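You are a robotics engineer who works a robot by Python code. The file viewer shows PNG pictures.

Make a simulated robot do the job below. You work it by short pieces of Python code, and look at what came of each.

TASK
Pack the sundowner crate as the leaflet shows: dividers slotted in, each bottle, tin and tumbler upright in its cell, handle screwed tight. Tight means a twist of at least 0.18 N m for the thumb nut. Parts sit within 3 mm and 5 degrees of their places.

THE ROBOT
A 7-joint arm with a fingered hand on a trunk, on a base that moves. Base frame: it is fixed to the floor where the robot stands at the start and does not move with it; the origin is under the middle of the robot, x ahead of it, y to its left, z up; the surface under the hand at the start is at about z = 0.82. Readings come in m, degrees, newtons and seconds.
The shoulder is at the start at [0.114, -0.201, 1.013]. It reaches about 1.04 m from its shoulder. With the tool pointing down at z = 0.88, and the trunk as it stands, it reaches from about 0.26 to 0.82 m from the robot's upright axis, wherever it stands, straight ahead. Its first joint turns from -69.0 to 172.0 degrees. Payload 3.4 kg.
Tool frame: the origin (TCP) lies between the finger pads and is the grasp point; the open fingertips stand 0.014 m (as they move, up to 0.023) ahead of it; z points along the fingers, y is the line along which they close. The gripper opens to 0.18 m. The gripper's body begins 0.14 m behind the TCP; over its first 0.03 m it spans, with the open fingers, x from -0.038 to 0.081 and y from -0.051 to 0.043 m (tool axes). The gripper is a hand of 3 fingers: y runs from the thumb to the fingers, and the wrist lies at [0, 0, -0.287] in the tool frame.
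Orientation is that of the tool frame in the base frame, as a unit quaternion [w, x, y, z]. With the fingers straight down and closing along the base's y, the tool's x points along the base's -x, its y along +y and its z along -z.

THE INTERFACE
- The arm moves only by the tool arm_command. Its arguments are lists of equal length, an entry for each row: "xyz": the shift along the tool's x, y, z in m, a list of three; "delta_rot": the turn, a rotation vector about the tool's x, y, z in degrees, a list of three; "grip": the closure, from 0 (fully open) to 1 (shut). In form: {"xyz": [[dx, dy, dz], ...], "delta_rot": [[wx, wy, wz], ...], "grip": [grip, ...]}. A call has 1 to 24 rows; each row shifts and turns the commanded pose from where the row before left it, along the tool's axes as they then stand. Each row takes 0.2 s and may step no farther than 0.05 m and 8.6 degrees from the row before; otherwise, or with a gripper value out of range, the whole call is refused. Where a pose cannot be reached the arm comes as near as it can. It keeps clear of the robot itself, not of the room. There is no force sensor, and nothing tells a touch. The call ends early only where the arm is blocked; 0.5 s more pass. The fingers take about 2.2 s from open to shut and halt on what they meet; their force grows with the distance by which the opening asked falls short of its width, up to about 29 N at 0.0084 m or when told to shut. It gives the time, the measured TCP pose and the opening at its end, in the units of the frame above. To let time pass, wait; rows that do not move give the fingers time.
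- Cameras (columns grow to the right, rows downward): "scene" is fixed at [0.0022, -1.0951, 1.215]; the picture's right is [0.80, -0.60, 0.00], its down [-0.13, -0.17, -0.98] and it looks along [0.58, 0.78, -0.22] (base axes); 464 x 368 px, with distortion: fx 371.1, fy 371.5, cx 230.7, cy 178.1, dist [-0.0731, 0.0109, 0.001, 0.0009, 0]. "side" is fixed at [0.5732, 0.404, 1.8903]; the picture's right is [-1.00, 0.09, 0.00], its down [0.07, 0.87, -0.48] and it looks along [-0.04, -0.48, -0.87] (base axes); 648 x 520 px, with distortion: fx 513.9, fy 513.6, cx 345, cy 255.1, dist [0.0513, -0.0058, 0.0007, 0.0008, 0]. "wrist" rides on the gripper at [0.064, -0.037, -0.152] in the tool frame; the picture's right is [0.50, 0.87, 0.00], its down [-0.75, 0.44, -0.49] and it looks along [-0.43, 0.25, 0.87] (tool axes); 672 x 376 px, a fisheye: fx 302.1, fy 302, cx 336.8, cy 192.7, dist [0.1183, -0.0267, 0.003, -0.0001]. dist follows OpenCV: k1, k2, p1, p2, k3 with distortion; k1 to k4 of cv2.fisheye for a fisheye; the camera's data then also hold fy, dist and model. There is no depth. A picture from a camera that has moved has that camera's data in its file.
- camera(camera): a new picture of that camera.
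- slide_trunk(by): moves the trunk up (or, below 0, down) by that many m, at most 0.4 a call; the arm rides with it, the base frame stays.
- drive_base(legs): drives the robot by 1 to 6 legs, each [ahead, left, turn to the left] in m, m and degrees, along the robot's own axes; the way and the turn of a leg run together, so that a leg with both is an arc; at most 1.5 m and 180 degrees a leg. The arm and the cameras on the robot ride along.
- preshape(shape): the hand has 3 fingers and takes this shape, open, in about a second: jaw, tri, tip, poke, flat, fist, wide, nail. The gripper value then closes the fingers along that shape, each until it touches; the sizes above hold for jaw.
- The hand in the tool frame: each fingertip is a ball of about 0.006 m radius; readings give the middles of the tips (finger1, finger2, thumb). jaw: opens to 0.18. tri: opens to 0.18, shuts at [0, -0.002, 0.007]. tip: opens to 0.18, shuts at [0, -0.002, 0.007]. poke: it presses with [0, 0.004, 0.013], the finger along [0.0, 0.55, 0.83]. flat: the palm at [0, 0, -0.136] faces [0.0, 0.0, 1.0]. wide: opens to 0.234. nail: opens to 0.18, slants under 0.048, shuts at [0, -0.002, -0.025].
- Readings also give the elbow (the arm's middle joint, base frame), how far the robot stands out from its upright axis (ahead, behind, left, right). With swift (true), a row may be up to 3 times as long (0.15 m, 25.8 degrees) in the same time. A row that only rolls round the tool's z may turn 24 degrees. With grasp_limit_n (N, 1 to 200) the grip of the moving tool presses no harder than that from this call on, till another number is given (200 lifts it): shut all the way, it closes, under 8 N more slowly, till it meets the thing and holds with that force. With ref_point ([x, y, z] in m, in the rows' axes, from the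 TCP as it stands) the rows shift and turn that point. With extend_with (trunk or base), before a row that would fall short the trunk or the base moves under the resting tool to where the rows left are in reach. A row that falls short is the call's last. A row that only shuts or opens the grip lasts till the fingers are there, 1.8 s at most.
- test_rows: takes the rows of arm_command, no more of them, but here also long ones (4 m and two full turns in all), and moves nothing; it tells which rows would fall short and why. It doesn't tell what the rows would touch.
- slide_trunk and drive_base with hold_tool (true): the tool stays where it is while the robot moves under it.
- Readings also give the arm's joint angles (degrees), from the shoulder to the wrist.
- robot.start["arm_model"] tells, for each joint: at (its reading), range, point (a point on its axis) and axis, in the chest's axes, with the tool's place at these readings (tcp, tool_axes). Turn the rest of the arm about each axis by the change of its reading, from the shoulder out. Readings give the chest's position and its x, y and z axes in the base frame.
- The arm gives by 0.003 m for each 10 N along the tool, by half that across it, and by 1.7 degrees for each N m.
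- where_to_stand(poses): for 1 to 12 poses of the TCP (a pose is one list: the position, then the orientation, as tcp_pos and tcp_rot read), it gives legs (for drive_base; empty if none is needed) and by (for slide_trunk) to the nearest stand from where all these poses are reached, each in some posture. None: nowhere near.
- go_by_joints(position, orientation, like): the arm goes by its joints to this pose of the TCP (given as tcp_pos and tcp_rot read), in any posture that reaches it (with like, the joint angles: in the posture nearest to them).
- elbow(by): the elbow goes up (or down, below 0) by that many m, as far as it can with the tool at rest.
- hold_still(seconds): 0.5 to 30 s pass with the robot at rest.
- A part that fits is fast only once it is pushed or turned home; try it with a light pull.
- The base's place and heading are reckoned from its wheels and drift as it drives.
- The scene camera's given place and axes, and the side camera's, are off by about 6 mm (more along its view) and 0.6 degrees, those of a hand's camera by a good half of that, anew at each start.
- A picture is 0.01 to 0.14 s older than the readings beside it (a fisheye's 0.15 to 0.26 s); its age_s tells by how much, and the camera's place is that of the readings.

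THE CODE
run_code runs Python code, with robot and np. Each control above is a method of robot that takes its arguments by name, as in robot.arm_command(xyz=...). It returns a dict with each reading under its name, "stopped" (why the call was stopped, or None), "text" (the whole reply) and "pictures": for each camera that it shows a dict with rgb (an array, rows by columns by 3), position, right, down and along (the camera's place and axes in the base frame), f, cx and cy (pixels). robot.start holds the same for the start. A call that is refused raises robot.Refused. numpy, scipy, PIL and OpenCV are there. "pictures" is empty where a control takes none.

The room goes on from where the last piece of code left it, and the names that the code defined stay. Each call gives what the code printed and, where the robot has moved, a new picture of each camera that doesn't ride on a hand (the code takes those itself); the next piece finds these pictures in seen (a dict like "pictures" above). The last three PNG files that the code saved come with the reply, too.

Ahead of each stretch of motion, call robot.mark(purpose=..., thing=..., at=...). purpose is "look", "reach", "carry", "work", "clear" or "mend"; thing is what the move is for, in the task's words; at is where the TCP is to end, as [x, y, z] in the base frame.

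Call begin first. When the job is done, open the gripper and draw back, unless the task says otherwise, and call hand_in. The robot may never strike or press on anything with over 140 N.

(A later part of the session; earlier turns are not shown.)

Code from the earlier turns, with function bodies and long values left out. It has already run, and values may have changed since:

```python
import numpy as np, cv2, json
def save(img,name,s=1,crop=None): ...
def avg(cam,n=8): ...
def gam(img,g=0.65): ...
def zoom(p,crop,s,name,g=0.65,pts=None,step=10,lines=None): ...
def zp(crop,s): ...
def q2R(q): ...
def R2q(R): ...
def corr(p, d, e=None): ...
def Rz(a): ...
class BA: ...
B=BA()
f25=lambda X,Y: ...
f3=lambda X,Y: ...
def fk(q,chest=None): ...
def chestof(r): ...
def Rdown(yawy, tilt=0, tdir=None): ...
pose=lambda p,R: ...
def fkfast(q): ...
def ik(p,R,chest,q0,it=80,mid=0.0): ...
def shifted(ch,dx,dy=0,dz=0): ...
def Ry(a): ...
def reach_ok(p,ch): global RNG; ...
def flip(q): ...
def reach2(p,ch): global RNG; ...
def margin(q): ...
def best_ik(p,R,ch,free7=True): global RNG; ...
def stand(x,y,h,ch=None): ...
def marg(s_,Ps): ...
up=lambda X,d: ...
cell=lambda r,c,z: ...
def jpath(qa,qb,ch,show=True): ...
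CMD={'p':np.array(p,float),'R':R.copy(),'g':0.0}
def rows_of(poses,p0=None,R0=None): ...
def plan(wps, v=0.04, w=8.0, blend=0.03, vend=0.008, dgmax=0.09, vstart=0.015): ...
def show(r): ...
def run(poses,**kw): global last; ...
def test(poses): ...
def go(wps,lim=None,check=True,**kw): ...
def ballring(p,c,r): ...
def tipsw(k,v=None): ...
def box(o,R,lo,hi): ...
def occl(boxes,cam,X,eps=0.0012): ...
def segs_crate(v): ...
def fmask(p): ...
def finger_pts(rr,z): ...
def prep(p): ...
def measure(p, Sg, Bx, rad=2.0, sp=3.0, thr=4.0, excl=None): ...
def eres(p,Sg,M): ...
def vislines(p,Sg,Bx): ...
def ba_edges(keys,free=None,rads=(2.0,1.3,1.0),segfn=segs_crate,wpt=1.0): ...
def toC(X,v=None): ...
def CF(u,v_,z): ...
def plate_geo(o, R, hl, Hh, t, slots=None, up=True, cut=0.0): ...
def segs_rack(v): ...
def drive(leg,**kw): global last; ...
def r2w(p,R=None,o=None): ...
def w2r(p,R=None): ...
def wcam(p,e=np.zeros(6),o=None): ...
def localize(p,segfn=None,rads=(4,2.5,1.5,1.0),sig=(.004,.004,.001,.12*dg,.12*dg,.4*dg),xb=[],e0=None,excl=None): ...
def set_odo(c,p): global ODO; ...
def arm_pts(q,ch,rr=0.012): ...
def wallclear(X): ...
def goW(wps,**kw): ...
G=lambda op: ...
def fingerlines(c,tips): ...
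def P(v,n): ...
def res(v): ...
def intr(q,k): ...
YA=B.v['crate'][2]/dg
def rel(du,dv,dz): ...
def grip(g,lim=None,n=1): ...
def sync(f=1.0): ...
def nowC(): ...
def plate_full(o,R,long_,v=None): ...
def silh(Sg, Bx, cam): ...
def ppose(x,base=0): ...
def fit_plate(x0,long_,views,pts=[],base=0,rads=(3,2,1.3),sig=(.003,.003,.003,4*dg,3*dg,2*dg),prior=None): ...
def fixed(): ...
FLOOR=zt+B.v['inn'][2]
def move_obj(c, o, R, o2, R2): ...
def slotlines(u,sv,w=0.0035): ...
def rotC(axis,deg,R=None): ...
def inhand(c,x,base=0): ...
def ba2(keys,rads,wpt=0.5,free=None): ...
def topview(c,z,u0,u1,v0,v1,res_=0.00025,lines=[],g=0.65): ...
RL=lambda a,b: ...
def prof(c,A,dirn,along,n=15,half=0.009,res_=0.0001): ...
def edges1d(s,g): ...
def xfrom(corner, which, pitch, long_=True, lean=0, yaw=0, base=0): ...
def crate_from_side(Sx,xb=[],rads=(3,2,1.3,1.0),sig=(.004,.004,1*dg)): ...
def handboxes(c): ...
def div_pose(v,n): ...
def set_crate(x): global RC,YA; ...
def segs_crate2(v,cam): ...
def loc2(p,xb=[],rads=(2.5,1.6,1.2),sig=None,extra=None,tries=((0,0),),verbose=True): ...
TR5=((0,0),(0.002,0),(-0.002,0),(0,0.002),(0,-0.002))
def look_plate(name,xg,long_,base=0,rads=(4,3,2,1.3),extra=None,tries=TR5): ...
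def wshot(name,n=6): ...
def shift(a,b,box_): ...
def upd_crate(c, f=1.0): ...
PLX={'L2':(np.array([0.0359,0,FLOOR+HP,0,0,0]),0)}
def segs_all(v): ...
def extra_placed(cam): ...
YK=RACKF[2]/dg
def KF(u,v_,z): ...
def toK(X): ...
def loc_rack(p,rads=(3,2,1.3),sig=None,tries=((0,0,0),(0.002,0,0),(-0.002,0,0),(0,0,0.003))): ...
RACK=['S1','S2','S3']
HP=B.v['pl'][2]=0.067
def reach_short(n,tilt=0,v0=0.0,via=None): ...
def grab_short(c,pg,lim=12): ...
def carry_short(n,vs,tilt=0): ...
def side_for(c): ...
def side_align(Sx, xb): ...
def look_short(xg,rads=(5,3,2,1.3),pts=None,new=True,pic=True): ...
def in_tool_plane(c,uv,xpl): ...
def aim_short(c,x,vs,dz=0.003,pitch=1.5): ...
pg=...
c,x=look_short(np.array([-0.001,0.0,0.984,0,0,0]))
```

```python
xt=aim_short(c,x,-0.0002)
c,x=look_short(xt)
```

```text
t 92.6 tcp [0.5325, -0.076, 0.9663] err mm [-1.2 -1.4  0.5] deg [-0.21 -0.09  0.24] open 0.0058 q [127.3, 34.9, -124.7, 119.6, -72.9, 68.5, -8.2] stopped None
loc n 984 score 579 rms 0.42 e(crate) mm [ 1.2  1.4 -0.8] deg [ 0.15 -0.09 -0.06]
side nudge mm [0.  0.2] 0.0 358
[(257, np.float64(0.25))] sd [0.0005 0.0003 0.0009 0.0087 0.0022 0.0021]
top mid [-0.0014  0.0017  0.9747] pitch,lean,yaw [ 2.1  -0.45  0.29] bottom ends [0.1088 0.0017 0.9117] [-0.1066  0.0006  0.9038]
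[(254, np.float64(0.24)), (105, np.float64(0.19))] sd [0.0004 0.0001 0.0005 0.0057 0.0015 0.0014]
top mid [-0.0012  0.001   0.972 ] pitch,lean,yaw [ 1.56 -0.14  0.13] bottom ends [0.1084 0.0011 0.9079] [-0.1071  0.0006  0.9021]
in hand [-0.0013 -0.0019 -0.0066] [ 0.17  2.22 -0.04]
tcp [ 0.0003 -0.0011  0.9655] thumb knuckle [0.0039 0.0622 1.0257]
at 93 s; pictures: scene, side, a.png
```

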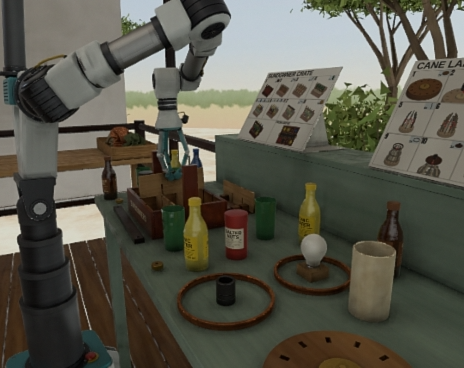

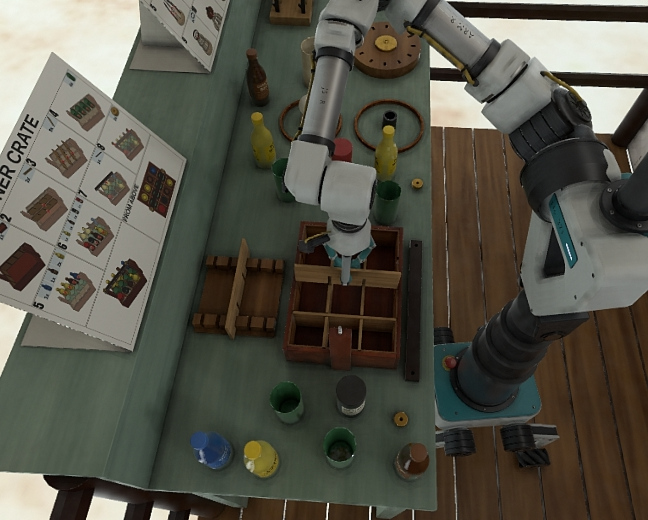

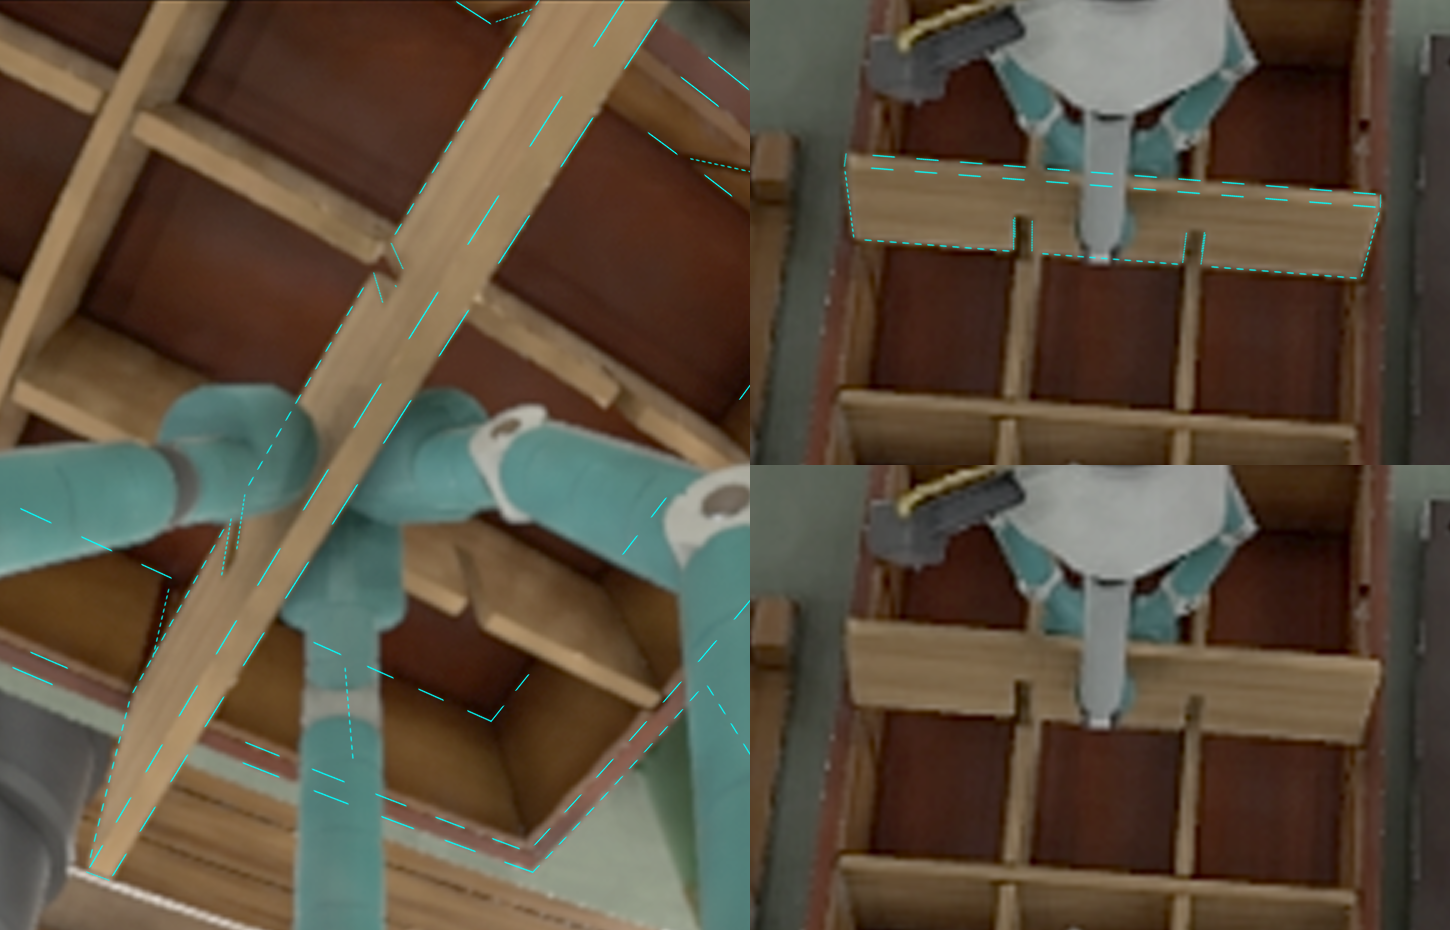

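```python
go([(rel(0,-0.0008,-0.0015),)],v=0.001,vstart=0.001,vend=0.001,check=False)
xg=x.copy();xg[1]-=0.0008;xg[2]-=0.0015
c,x=look_short(xg)
```

```text
t 93.2 tcp [0.5348, -0.0769, 0.9656] err mm [ 1.2 -1.5  1.3] deg [-0.21 -0.09  0.24] open 0.0058 q [127.1, 35.0, -124.8, 119.6, -73.0, 68.4, -8.2] stopped None
loc n 992 score 567 rms 0.43 e(crate) mm [0.8 1.2 0. ] deg [ 0.01 -0.11 -0.05]
side nudge mm [0.  0.1] 0.0 361
[(256, np.float64(0.22))] sd [0.0005 0.0003 0.0009 0.0085 0.0021 0.002 ]
top mid [-0.0012  0.0007  0.9725] pitch,lean,yaw [ 2.21 -0.33  0.27] bottom ends [0.1091 0.0008 0.9097] [-0.1064 -0.0002  0.9014]
[(255, np.float64(0.24)), (104, np.float64(0.17))] sd [0.0004 0.0002 0.0005 0.0057 0.0015 0.0014]
top mid [-0.0009  0.0004  0.9714] pitch,lean,yaw [ 1.63 -0.18  0.13] bottom ends [0.1088 0.0004 0.9075] [-0.1067 -0.0001  0.9014]
in hand [-0.0015 -0.0018 -0.0064] [ 0.21  2.21 -0.02]
tcp [ 0.0007 -0.0017  0.9651] thumb knuckle [0.0043 0.0617 1.0253]
at 93 s; pictures: scene, side, a.png
```

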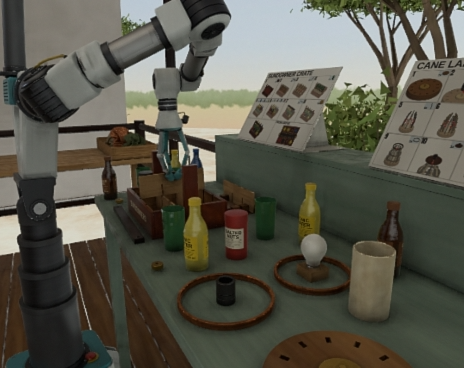

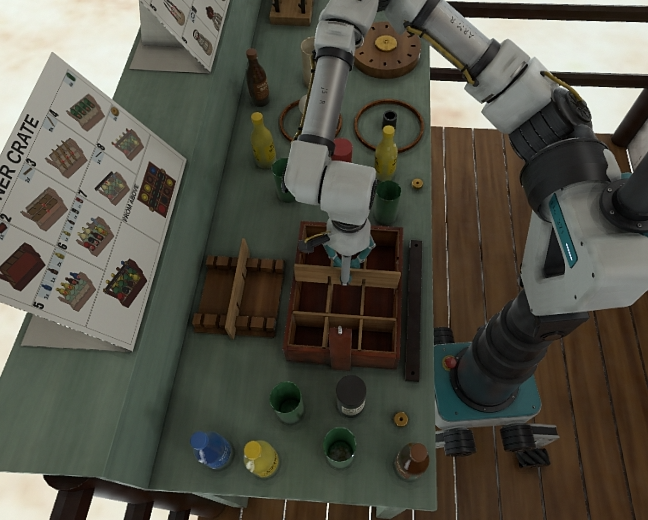

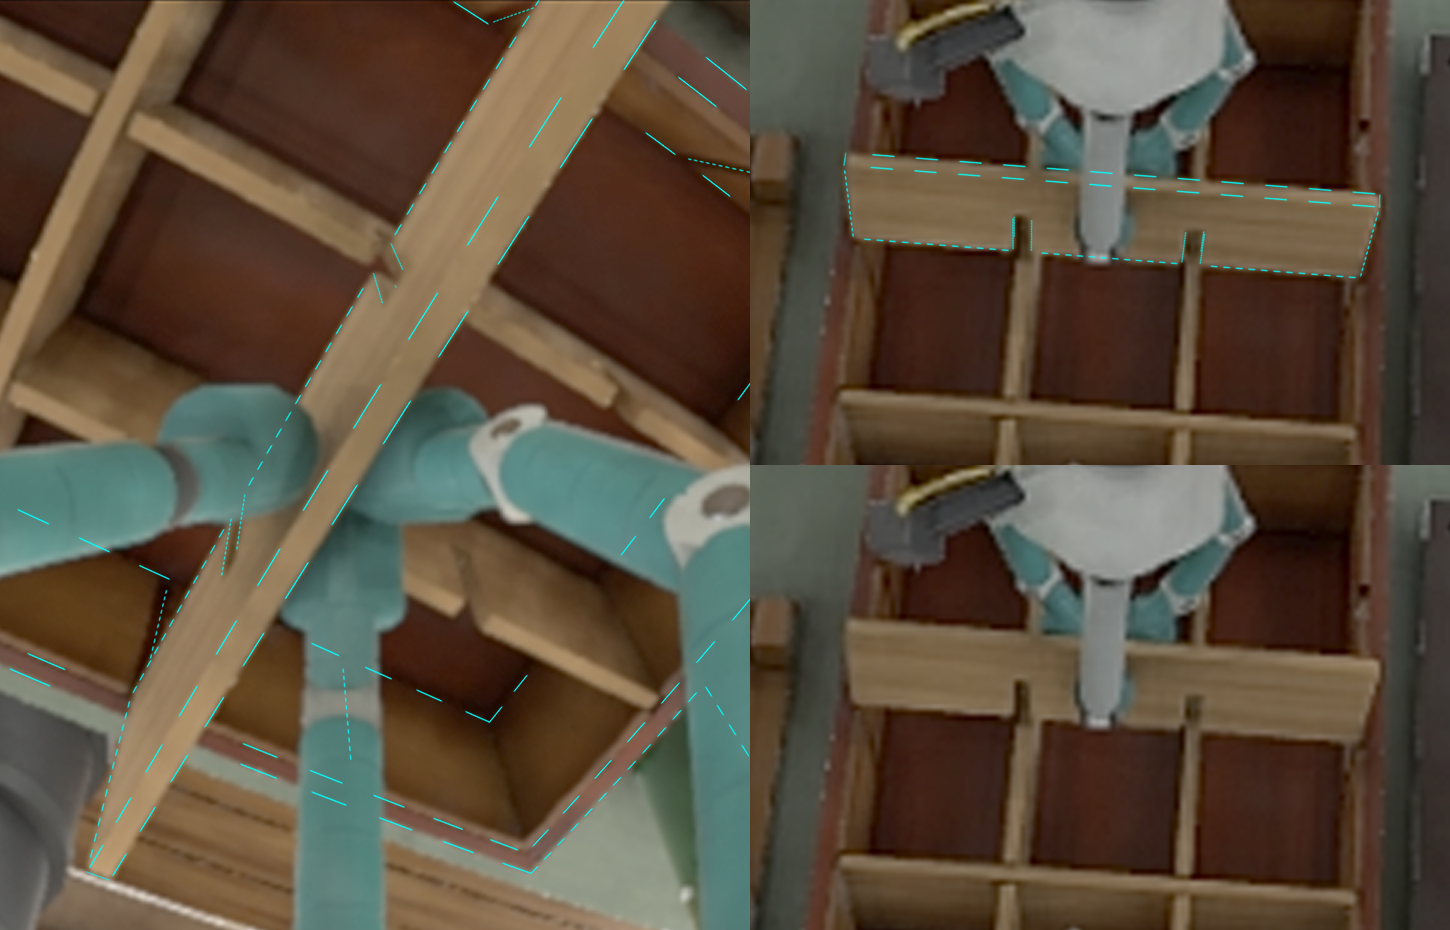

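```python
robot.mark(purpose='carry',thing='short divider',at=[float(a) for a in CF(0,-0.002,0.946)])
go([(rel(-0.0004,0,-0.0055),)],v=0.002,vstart=0.0015,vend=0.002,check=False)
xg=x.copy();xg[0]-=0.0004;xg[2]-=0.0055
c,x=look_short(xg)
```

```text
t 94.3 tcp [0.5342, -0.0766, 0.959] err mm [ 1.  -1.3  0.2] deg [-0.21 -0.09  0.24] open 0.0058 q [126.6, 34.9, -125.1, 119.8, -73.8, 67.9, -7.8] stopped None
loc n 968 score 564 rms 0.41 e(crate) mm [ 0.2  1.4 -0.2] deg [ 0.13 -0.14 -0.02]
side nudge mm [0.  0.2] 0.01 372
[(255, np.float64(0.21))] sd [0.0005 0.0002 0.0008 0.0082 0.002  0.002 ]
top mid [-0.0015  0.0002  0.9661] pitch,lean,yaw [ 1.53 -0.15 -0.05] bottom ends [ 0.108  -0.0001  0.902 ] [-0.1075  0.0001  0.8963]
[(254, np.float64(0.22)), (104, np.float64(0.26))] sd [0.0004 0.0002 0.0005 0.0057 0.0015 0.0015]
top mid [-0.0014 -0.0001  0.9649] pitch,lean,yaw [ 0.98  0.   -0.19] bottom ends [ 0.1076 -0.0005  0.8998] [-0.108   0.0002  0.8961]
in hand [-0.0014 -0.0017 -0.0061] [-0.46  2.41 -0.35]
tcp [ 0.0001 -0.0021  0.9589] thumb knuckle [0.0037 0.0613 1.0191]
at 94 s; pictures: scene, side, a.png
```

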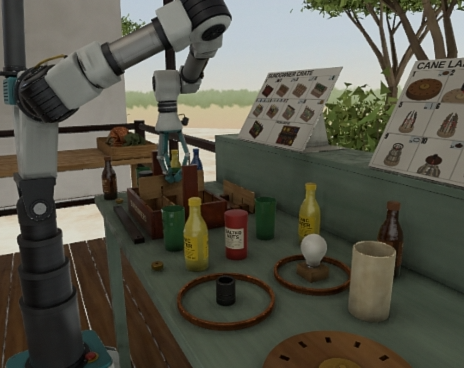

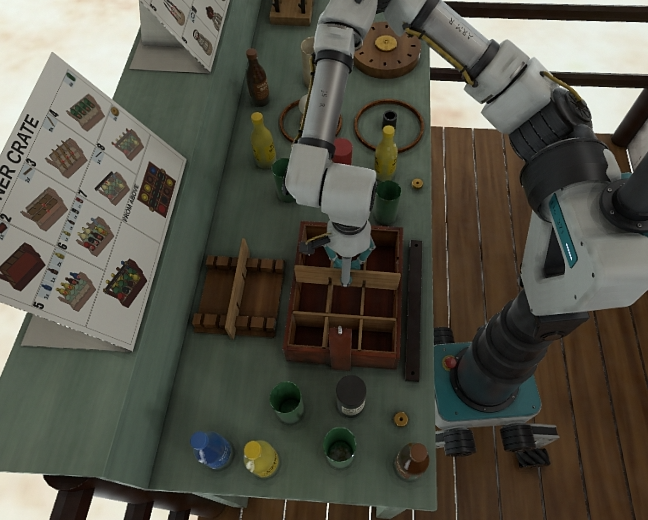

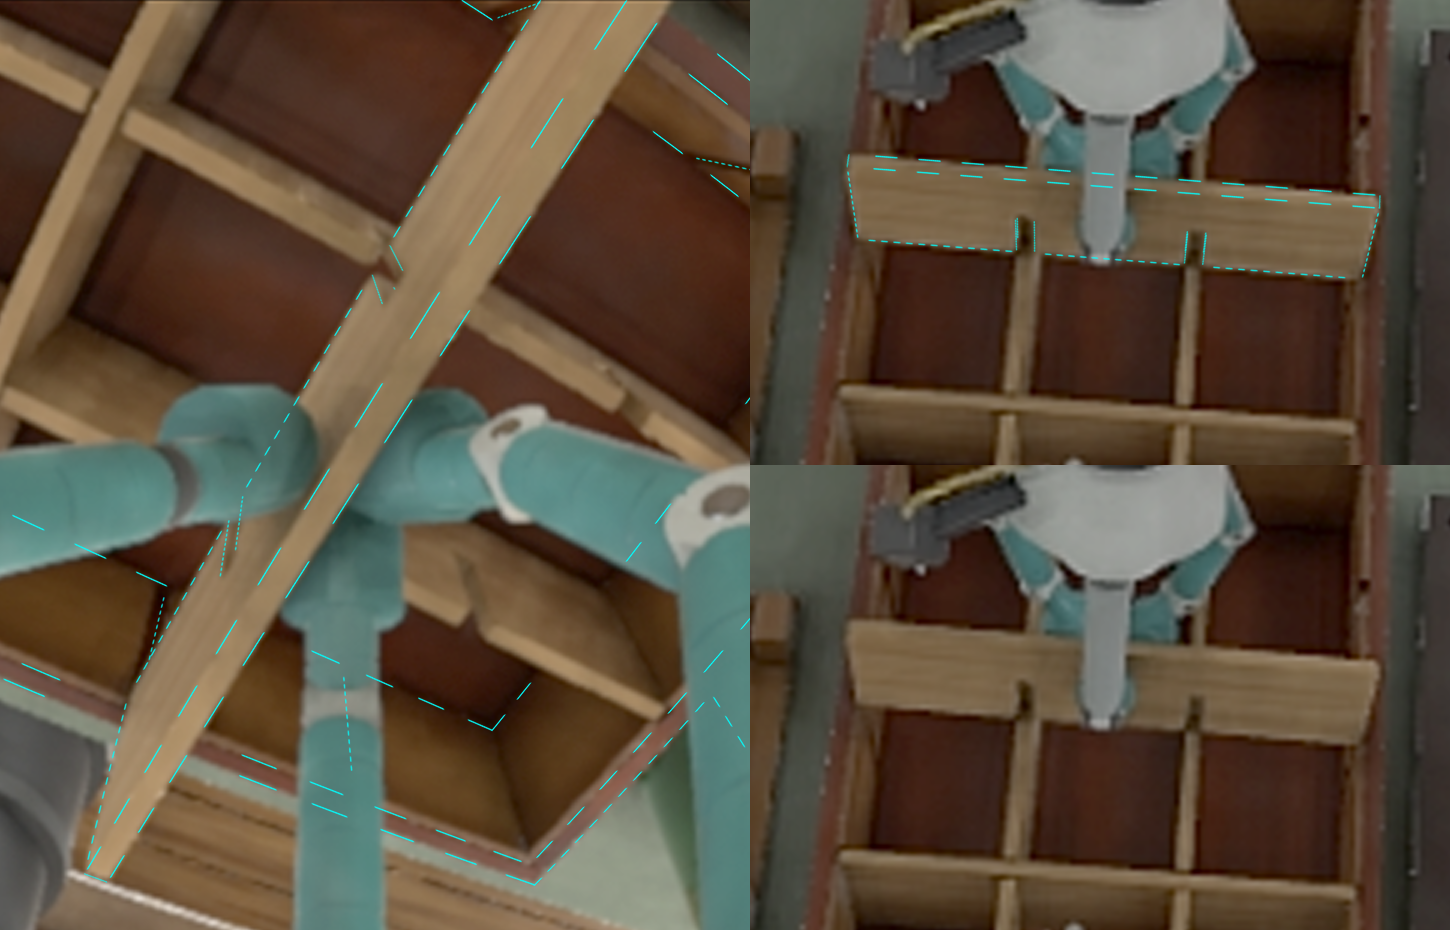

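```python
go([(rel(0.0003,0,-0.003),)],v=0.0012,vstart=0.001,vend=0.001,check=False)
xg=x.copy();xg[0]+=0.0003;xg[2]-=0.003
c,x=look_short(xg)
```

```text
t 95.1 tcp [0.5348, -0.0779, 0.9569] err mm [ 1.3 -2.5  1.1] deg [-0.2   0.03  0.24] open 0.0058 q [126.3, 34.9, -125.2, 119.8, -74.1, 67.7, -7.7] stopped None
loc n 1003 score 570 rms 0.43 e(crate) mm [1.3 0.9 1.2] deg [ 0.14 -0.1  -0.  ]
side nudge mm [0.  0.1] 0.02 378
[(259, np.float64(0.23))] sd [0.0004 0.0002 0.0008 0.0082 0.0021 0.002 ]
top mid [-0.0015 -0.0003  0.9638] pitch,lean,yaw [ 1.52 -0.03 -0.34] bottom ends [ 0.108  -0.001   0.8997] [-0.1075  0.0003  0.8939]
[(256, np.float64(0.25)), (106, np.float64(0.27))] sd [0.0004 0.0002 0.0005 0.0058 0.0016 0.0015]
top mid [-0.0011 -0.0007  0.9625] pitch,lean,yaw [ 0.87  0.16 -0.51] bottom ends [ 0.1077 -0.0015  0.8971] [-0.1079  0.0004  0.8939]
in hand [-0.0012 -0.0017 -0.0061] [-0.55  2.53 -0.64]
tcp [ 0.0003 -0.0026  0.9565] thumb knuckle [0.0039 0.0608 1.0166]
at 95 s; pictures: scene, side, a.png
```

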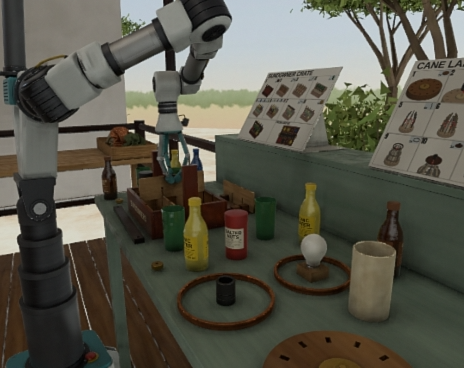

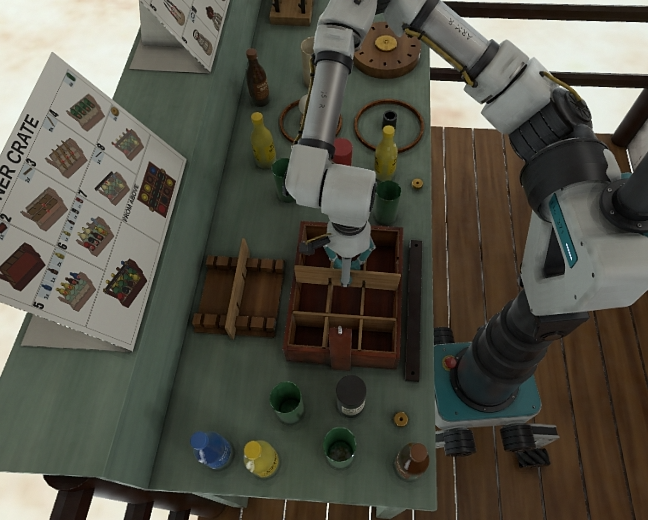

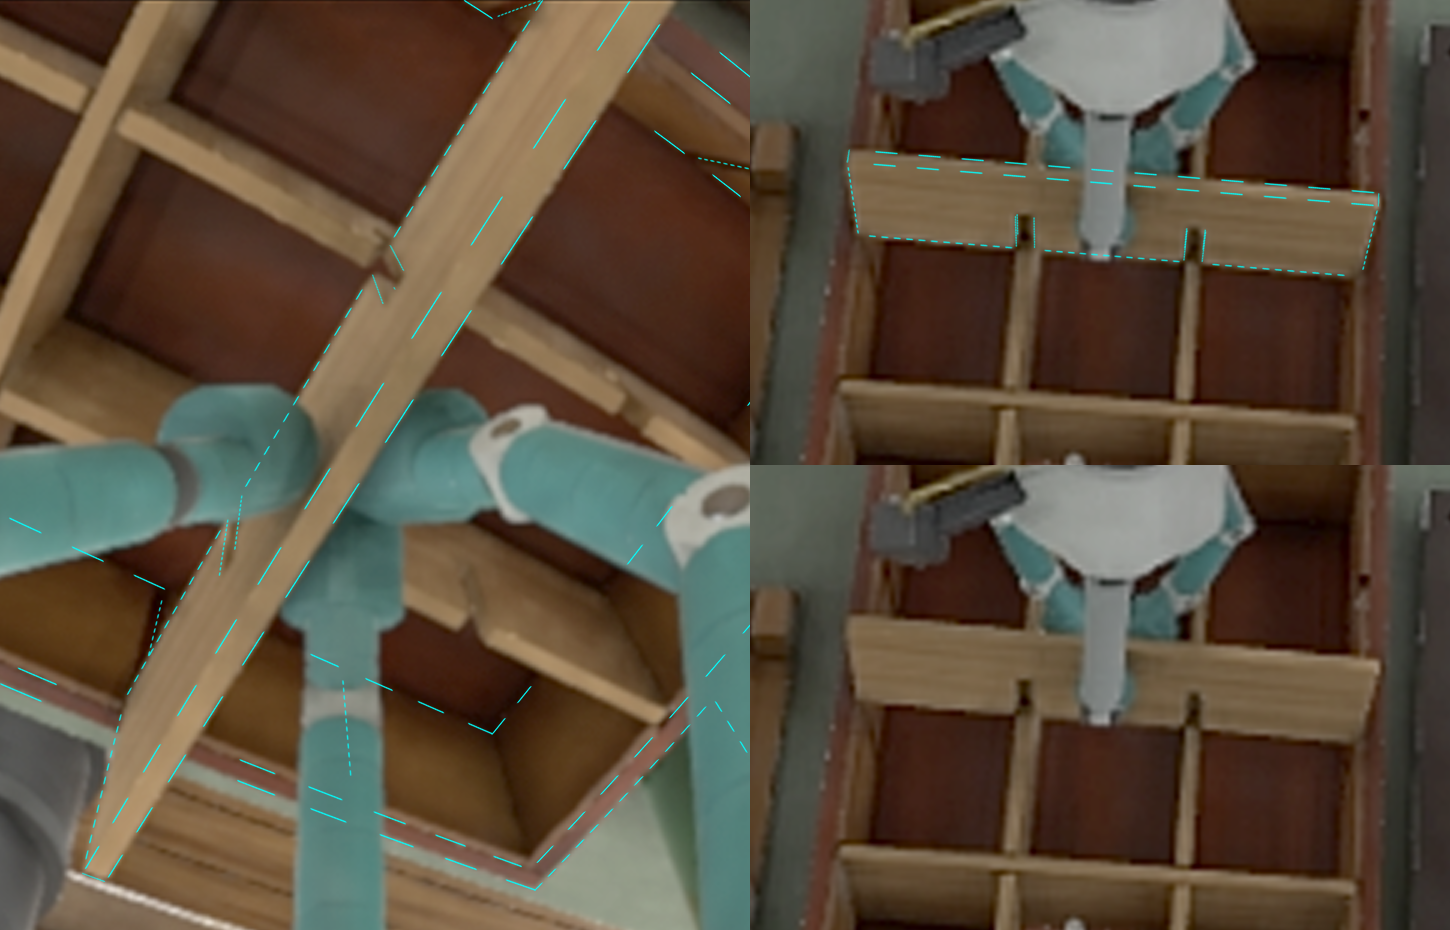

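```python
go([(rel(0,0.001,0),)],v=0.0006,vstart=0.0005,vend=0.0005,check=False)
xg=x.copy();xg[1]+=0.0007
c,x=look_short(xg)
```

```text
t 95.7 tcp [0.5347, -0.0766, 0.9573] err mm [ 1.  -2.2  1.5] deg [-0.21 -0.09  0.24] open 0.0058 q [126.2, 34.8, -125.2, 119.7, -74.1, 67.7, -7.6] stopped None
loc n 990 score 560 rms 0.44 e(crate) mm [ 0.7  0.8 -0.2] deg [ 0.16 -0.09 -0.02]
side nudge mm [0.  0.2] 0.01 373
[(256, np.float64(0.23))] sd [0.0005 0.0002 0.0008 0.0083 0.0021 0.002 ]
top mid [-0.0011 -0.0002  0.9625] pitch,lean,yaw [ 1.48 -0.08 -0.31] bottom ends [ 0.1084 -0.0009  0.8983] [-0.1072  0.0003  0.8927]
[(254, np.float64(0.25)), (104, np.float64(0.21))] sd [0.0004 0.0002 0.0005 0.006  0.0016 0.0015]
top mid [-0.0005 -0.0007  0.9608] pitch,lean,yaw [ 0.52  0.16 -0.56] bottom ends [ 0.1079 -0.0015  0.8948] [-0.1077  0.0006  0.8928]
in hand [-0.001  -0.0016 -0.0057] [-0.91  2.53 -0.68]
tcp [ 0.0006 -0.0025  0.9552] thumb knuckle [0.0042 0.0609 1.0154]
at 96 s; pictures: scene, side, a.png
```

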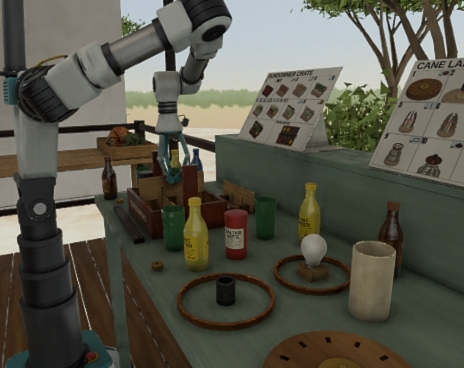

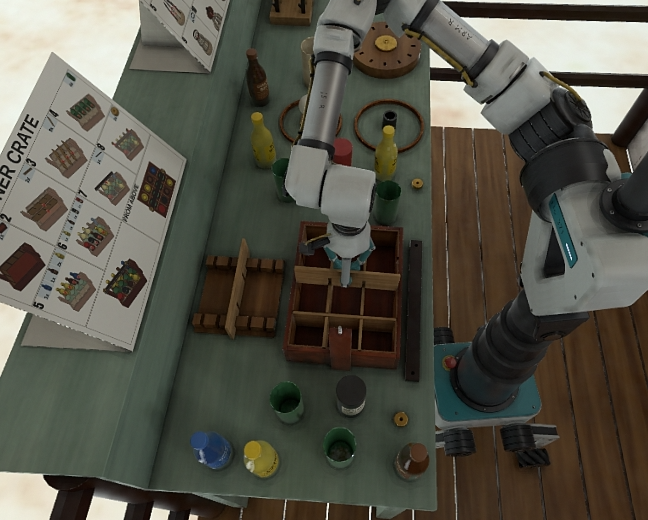

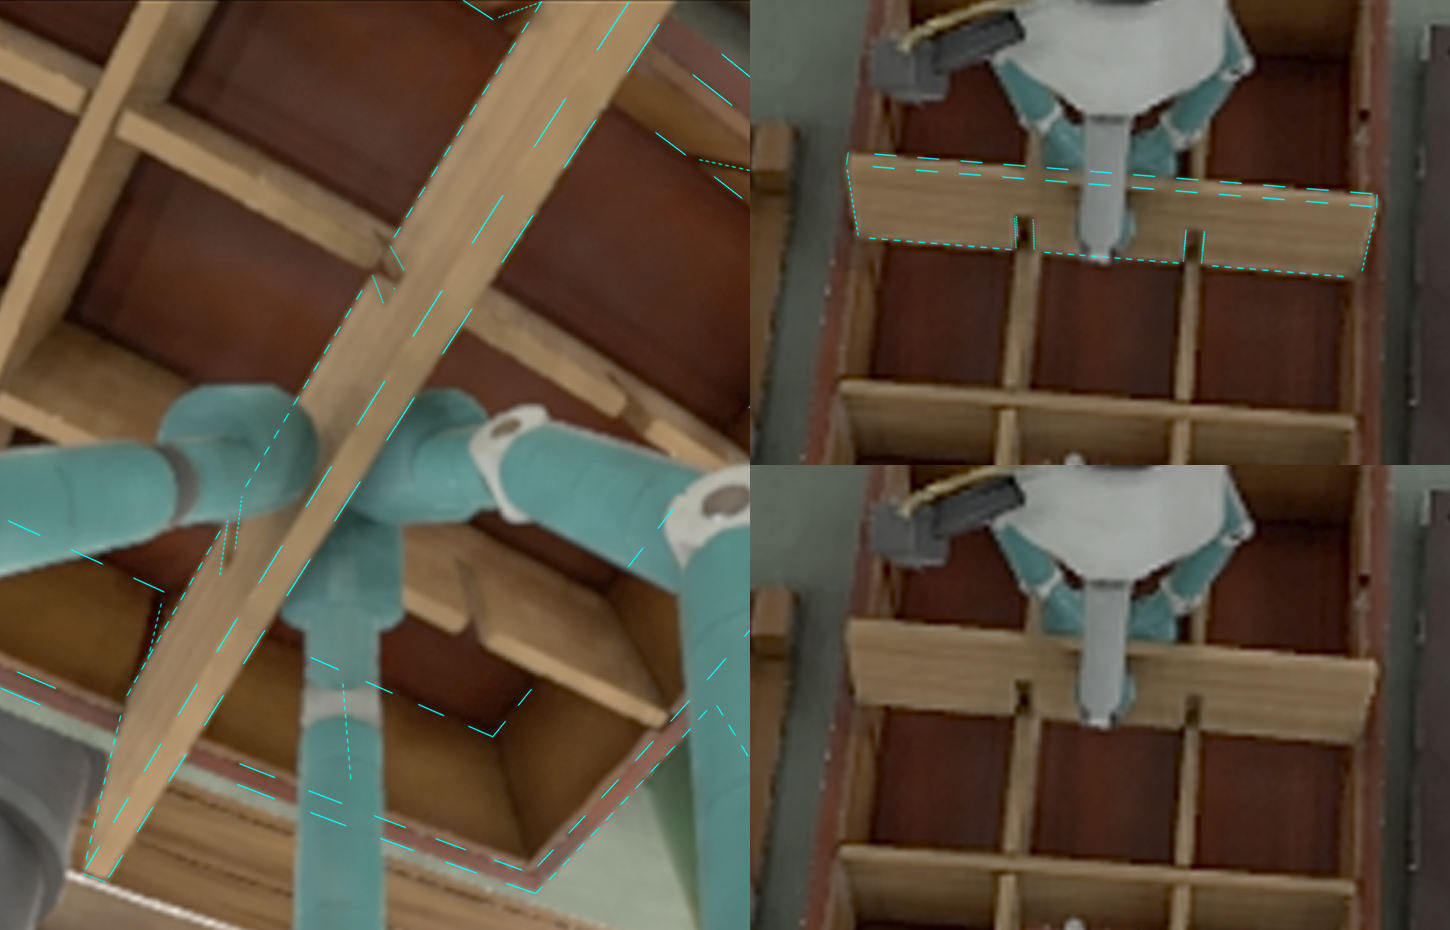

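```python
go([(rel(0,0.0008,0),),(rel(0,0.001,-0.004),)],v=0.001,vstart=0.0005,vend=0.001,check=False,blend=0.0003)
xg=x.copy();xg[1]+=0.0005;xg[2]-=0.004
c,x=look_short(xg)
```

```text
t 96.9 tcp [0.5339, -0.0763, 0.952] err mm [ 0.1 -2.9  0.2] deg [-0.2   0.03  0.24] open 0.0058 q [125.8, 34.4, -125.3, 119.6, -74.4, 67.4, -7.3] stopped None
loc n 1053 score 608 rms 0.42 e(crate) mm [ 1.4  1.2 -0.3] deg [ 0.14 -0.11 -0.07]
side nudge mm [0.1 0.2] 0.01 366
[(257, np.float64(0.21))] sd [0.0005 0.0003 0.0009 0.009  0.0021 0.0021]
top mid [-0.0008  0.0022  0.9604] pitch,lean,yaw [ 1.76 -1.05 -0.14] bottom ends [0.109  0.0007 0.8968] [-0.1065  0.0012  0.8902]
[(255, np.float64(0.22)), (95, np.float64(0.2))] sd [0.0004 0.0002 0.0006 0.0061 0.0016 0.0015]
top mid [-0.0004  0.0017  0.9587] pitch,lean,yaw [ 0.95 -0.82 -0.34] bottom ends [0.1085 0.0001 0.8935] [-0.1071  0.0013  0.8899]
in hand [-0.0014 -0.0019 -0.0062] [-0.48  1.6  -0.46]
tcp [ 0.0011 -0.0005  0.9526] thumb knuckle [0.0047 0.0629 1.0127]
at 97 s; pictures: scene, side, a.png
```

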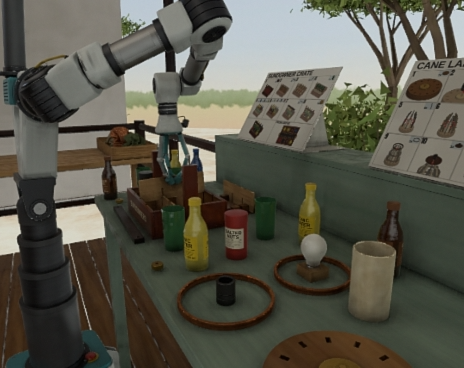

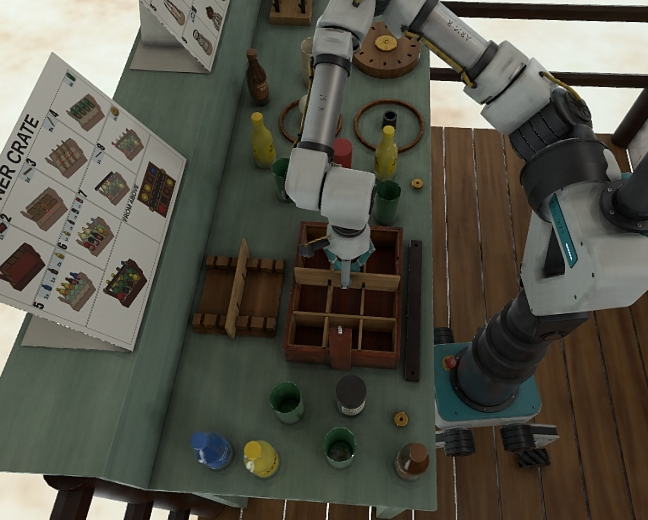

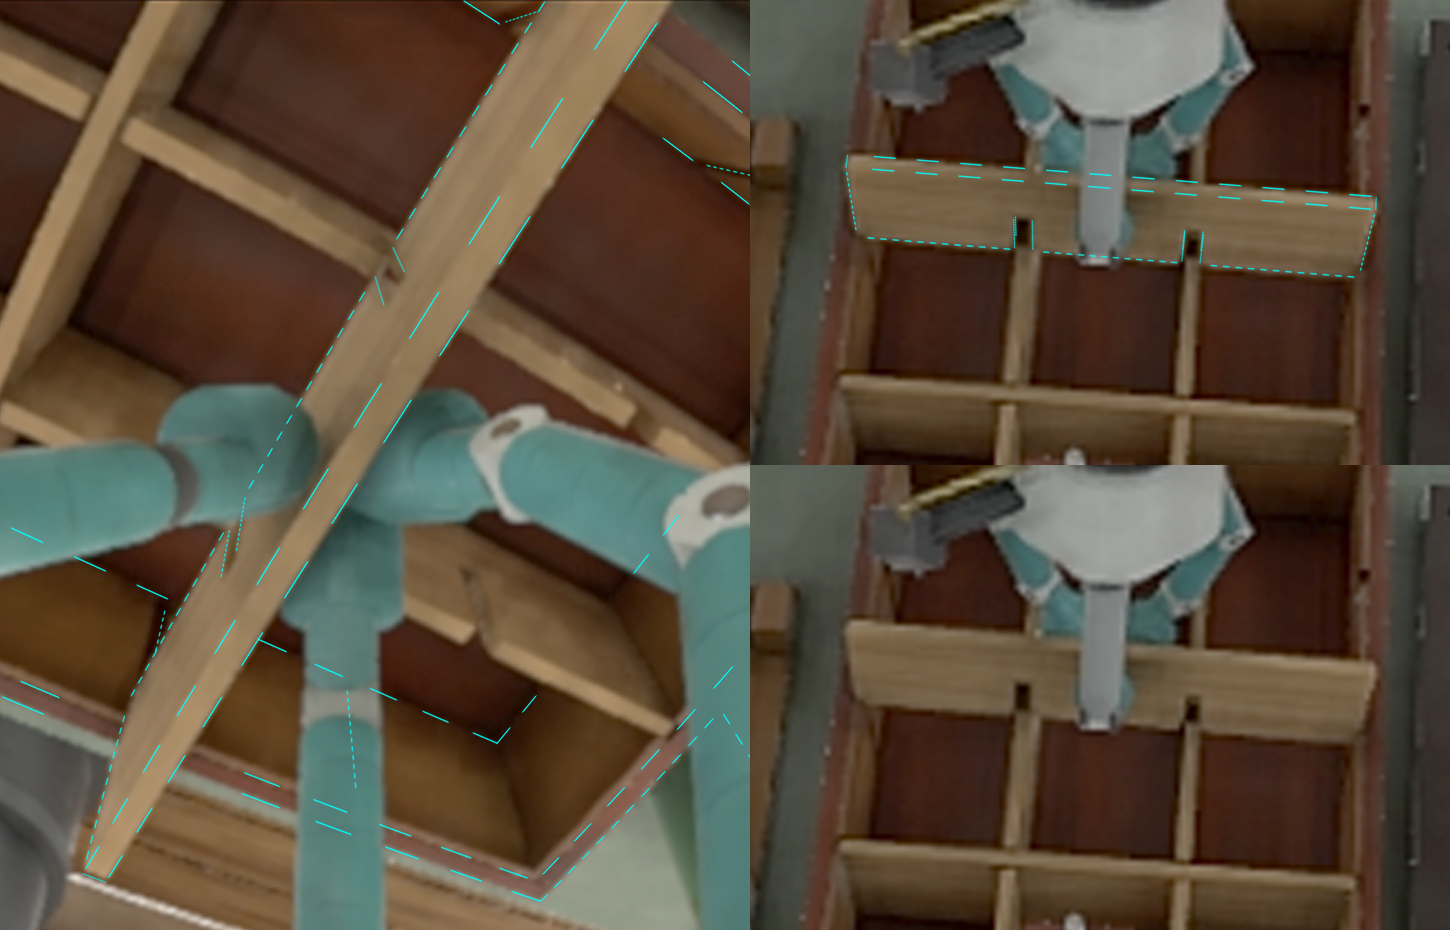

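```python
go([(rel(-0.0002,-0.0008,-0.0065),)],v=0.002,vstart=0.001,vend=0.002,check=False)
xg=x.copy();xg[1]-=0.0008;xg[2]-=0.0065
c,x=look_short(xg)
```

```text
t 98.2 tcp [0.5349, -0.0756, 0.9453] err mm [ 1.4 -1.4 -0. ] deg [-0.21 -0.09  0.24] open 0.0058 q [125.8, 34.0, -126.2, 119.8, -74.9, 66.3, -7.1] stopped None
loc n 971 score 586 rms 0.4 e(crate) mm [ 1.8  1.  -0.2] deg [ 0.14 -0.22  0.09]
side nudge mm [0.1 0.1] 0.02 377
[(254, np.float64(0.25))] sd [0.0005 0.0003 0.001  0.0092 0.0023 0.0022]
top mid [-0.0014  0.0018  0.9545] pitch,lean,yaw [ 2.03 -0.69  0.06] bottom ends [0.1087 0.0011 0.8914] [-0.1067  0.0008  0.8838]
[(249, np.float64(0.21)), (90, np.float64(0.16))] sd [0.0004 0.0002 0.0006 0.0062 0.0016 0.0016]
top mid [-0.001   0.001   0.9516] pitch,lean,yaw [ 1.5  -0.35 -0.09] bottom ends [0.1085 0.0004 0.8874] [-0.107   0.0007  0.8818]
in hand [-0.0014 -0.0018 -0.0061] [ 0.05  2.05 -0.27]
tcp [ 0.0005 -0.001   0.9456] thumb knuckle [0.004  0.0624 1.0057]
at 98 s; pictures: scene, side, a.png
```

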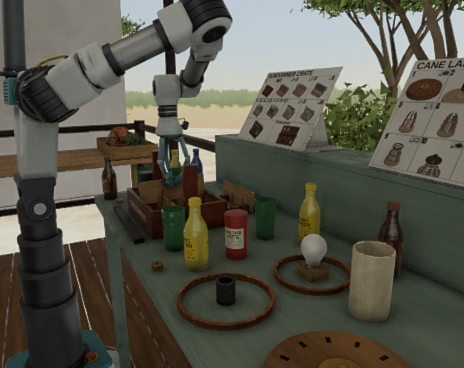

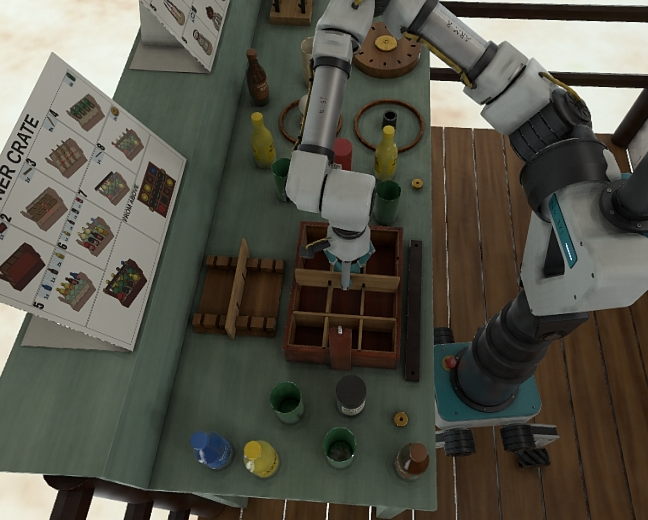

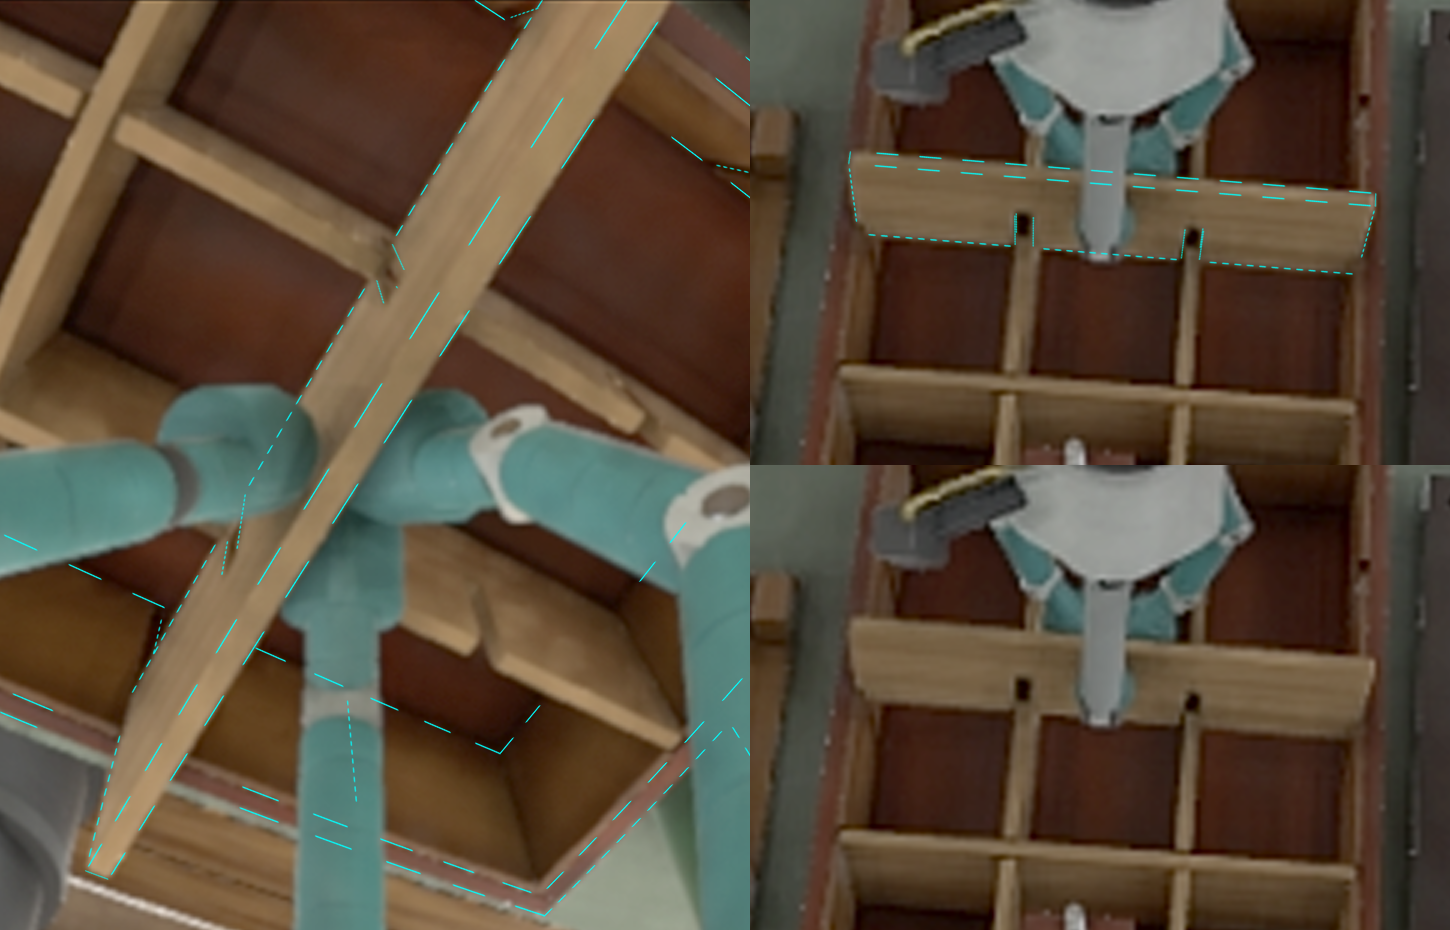

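```python
robot.mark(purpose='clear',thing='short divider',at=[float(a) for a in r2w(CMD['p'])])
grip(G(0.021))
PLX['S2']=(np.array([0,0.0,FLOOR+HP,0,0,0]),-90)
Wn=wshot('W13');c=loc2(Wn,[],tries=TR5,extra=extra_placed);Sx=side_align(side_for(c),[])
x=np.array([0,0.0,FLOOR+HP,0,0,0]);Sg,Bx=plate_full(*ppose(x,-90),False);Sc,Bc=segs_all(B.v)
a=zoom(c,(220,0,470,310),3,'a.png',step=0,lines=vislines(c,Sg+Sc,Bx+Bc));b=zoom(Sx,(275,235,415,328),5,'a.png',step=0,lines=vislines(Sx,Sg,Bx+Bc));b2=zoom(Sx,(275,235,415,328),5,'a.png',step=0)
save(np.hstack([a,np.vstack([b,b2])]),'a.png')
```

```text
t 99.5 tcp [0.5347, -0.0756, 0.9453] err mm [ 1.2 -1.4 -0. ] deg [-0.21 -0.09  0.24] open 0.0217 q [125.8, 34.1, -126.2, 119.8, -74.9, 66.3, -7.1] stopped None
loc n 1232 score 692 rms 0.44 e(crate) mm [ 1.6  1.3 -1.3] deg [ 0.02 -0.19  0.11]
side nudge mm [0.1 0. ] 0.01 409
at 100 s; pictures: scene, side, a.png
```

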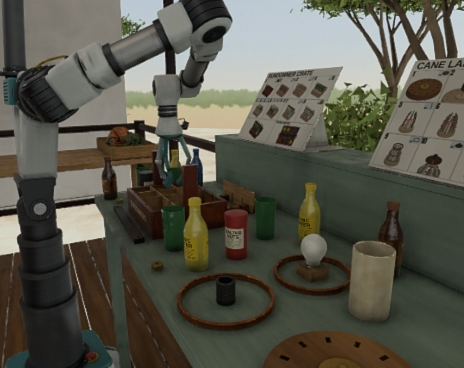

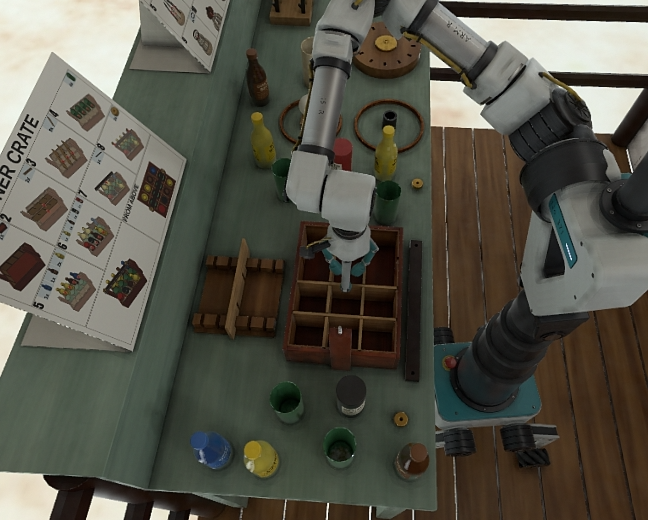

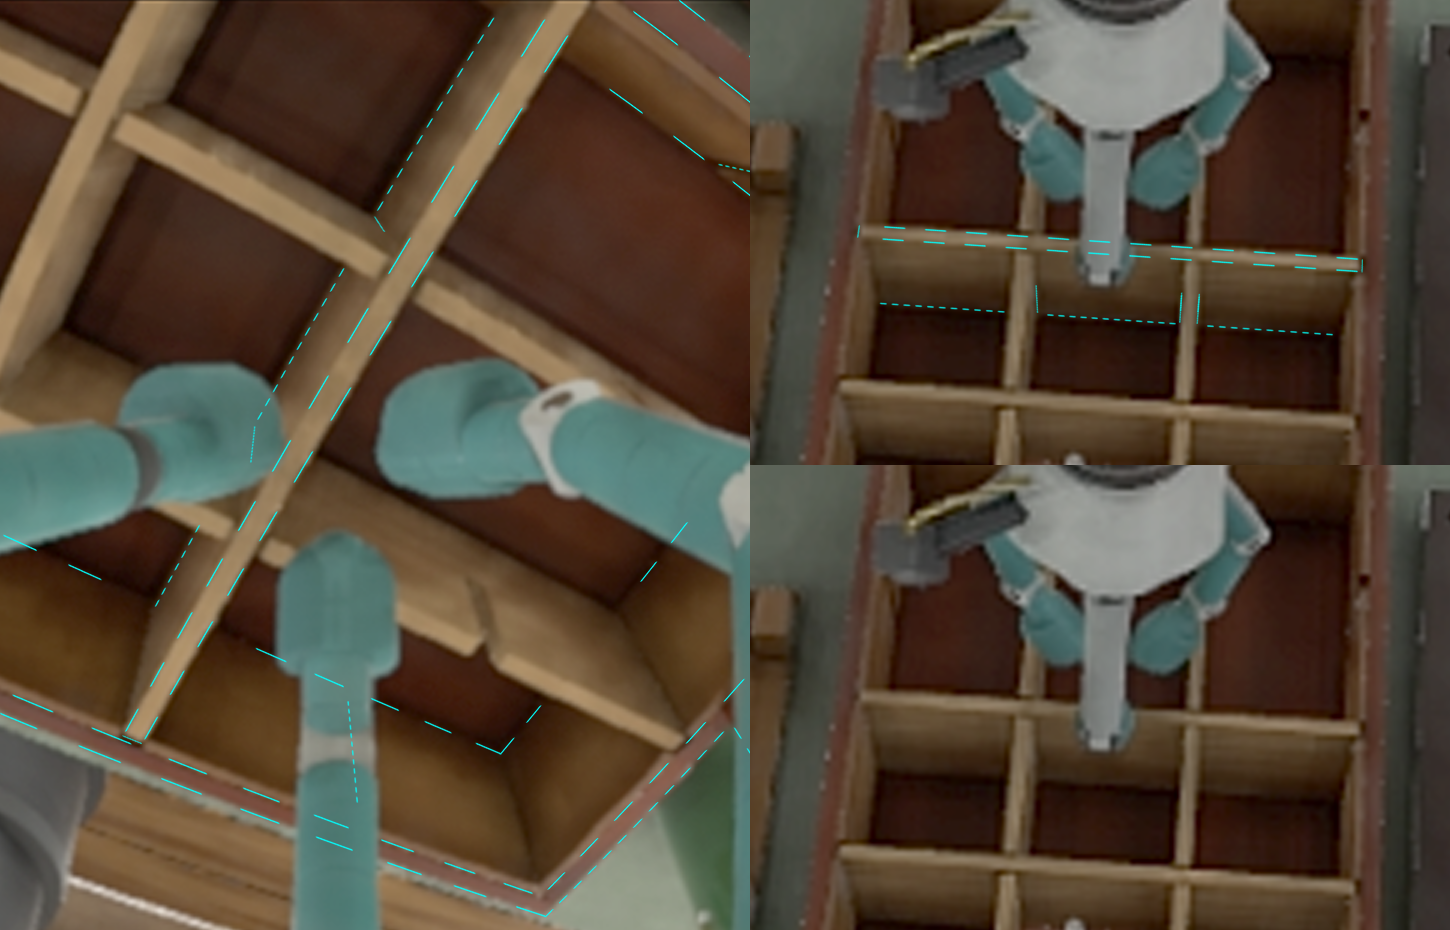

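```python
c,pg=reach_short('S1',0,0.002,via=[(CF(0.01,0.0,0.968),None,None,0.02),(CF(0.06,0.0,0.985),Rdown(YA-72)),(CF(0.14,0.0,0.985),Rdown(YA-32))])
```

```text
t 103.5 tcp [0.7772, -0.1052, 0.9219] err mm [-0.7 -1.2  0.8] deg [-0.07  0.09  0.17] open 0.0217 q [108.5, 28.1, -117.8, 71.3, -70.4, 75.9, -134.1] stopped None
rack loc n 156 score 136 rms 0.22 e mm [ 1.5 -0.1 -0. ] deg [-0.01 -0.    0.15]
tcp [0.2469 0.0016 0.9214] want [0.2449 0.002  0.8911] 
tips [[ 0.2556  0.0159  0.9146]
 [ 0.2561 -0.012   0.9143]
 [ 0.2294  0.0016  0.9149]] plate 0.2406857510792199 0.8950617966518672
at 104 s; pictures: scene, side, a.png
```

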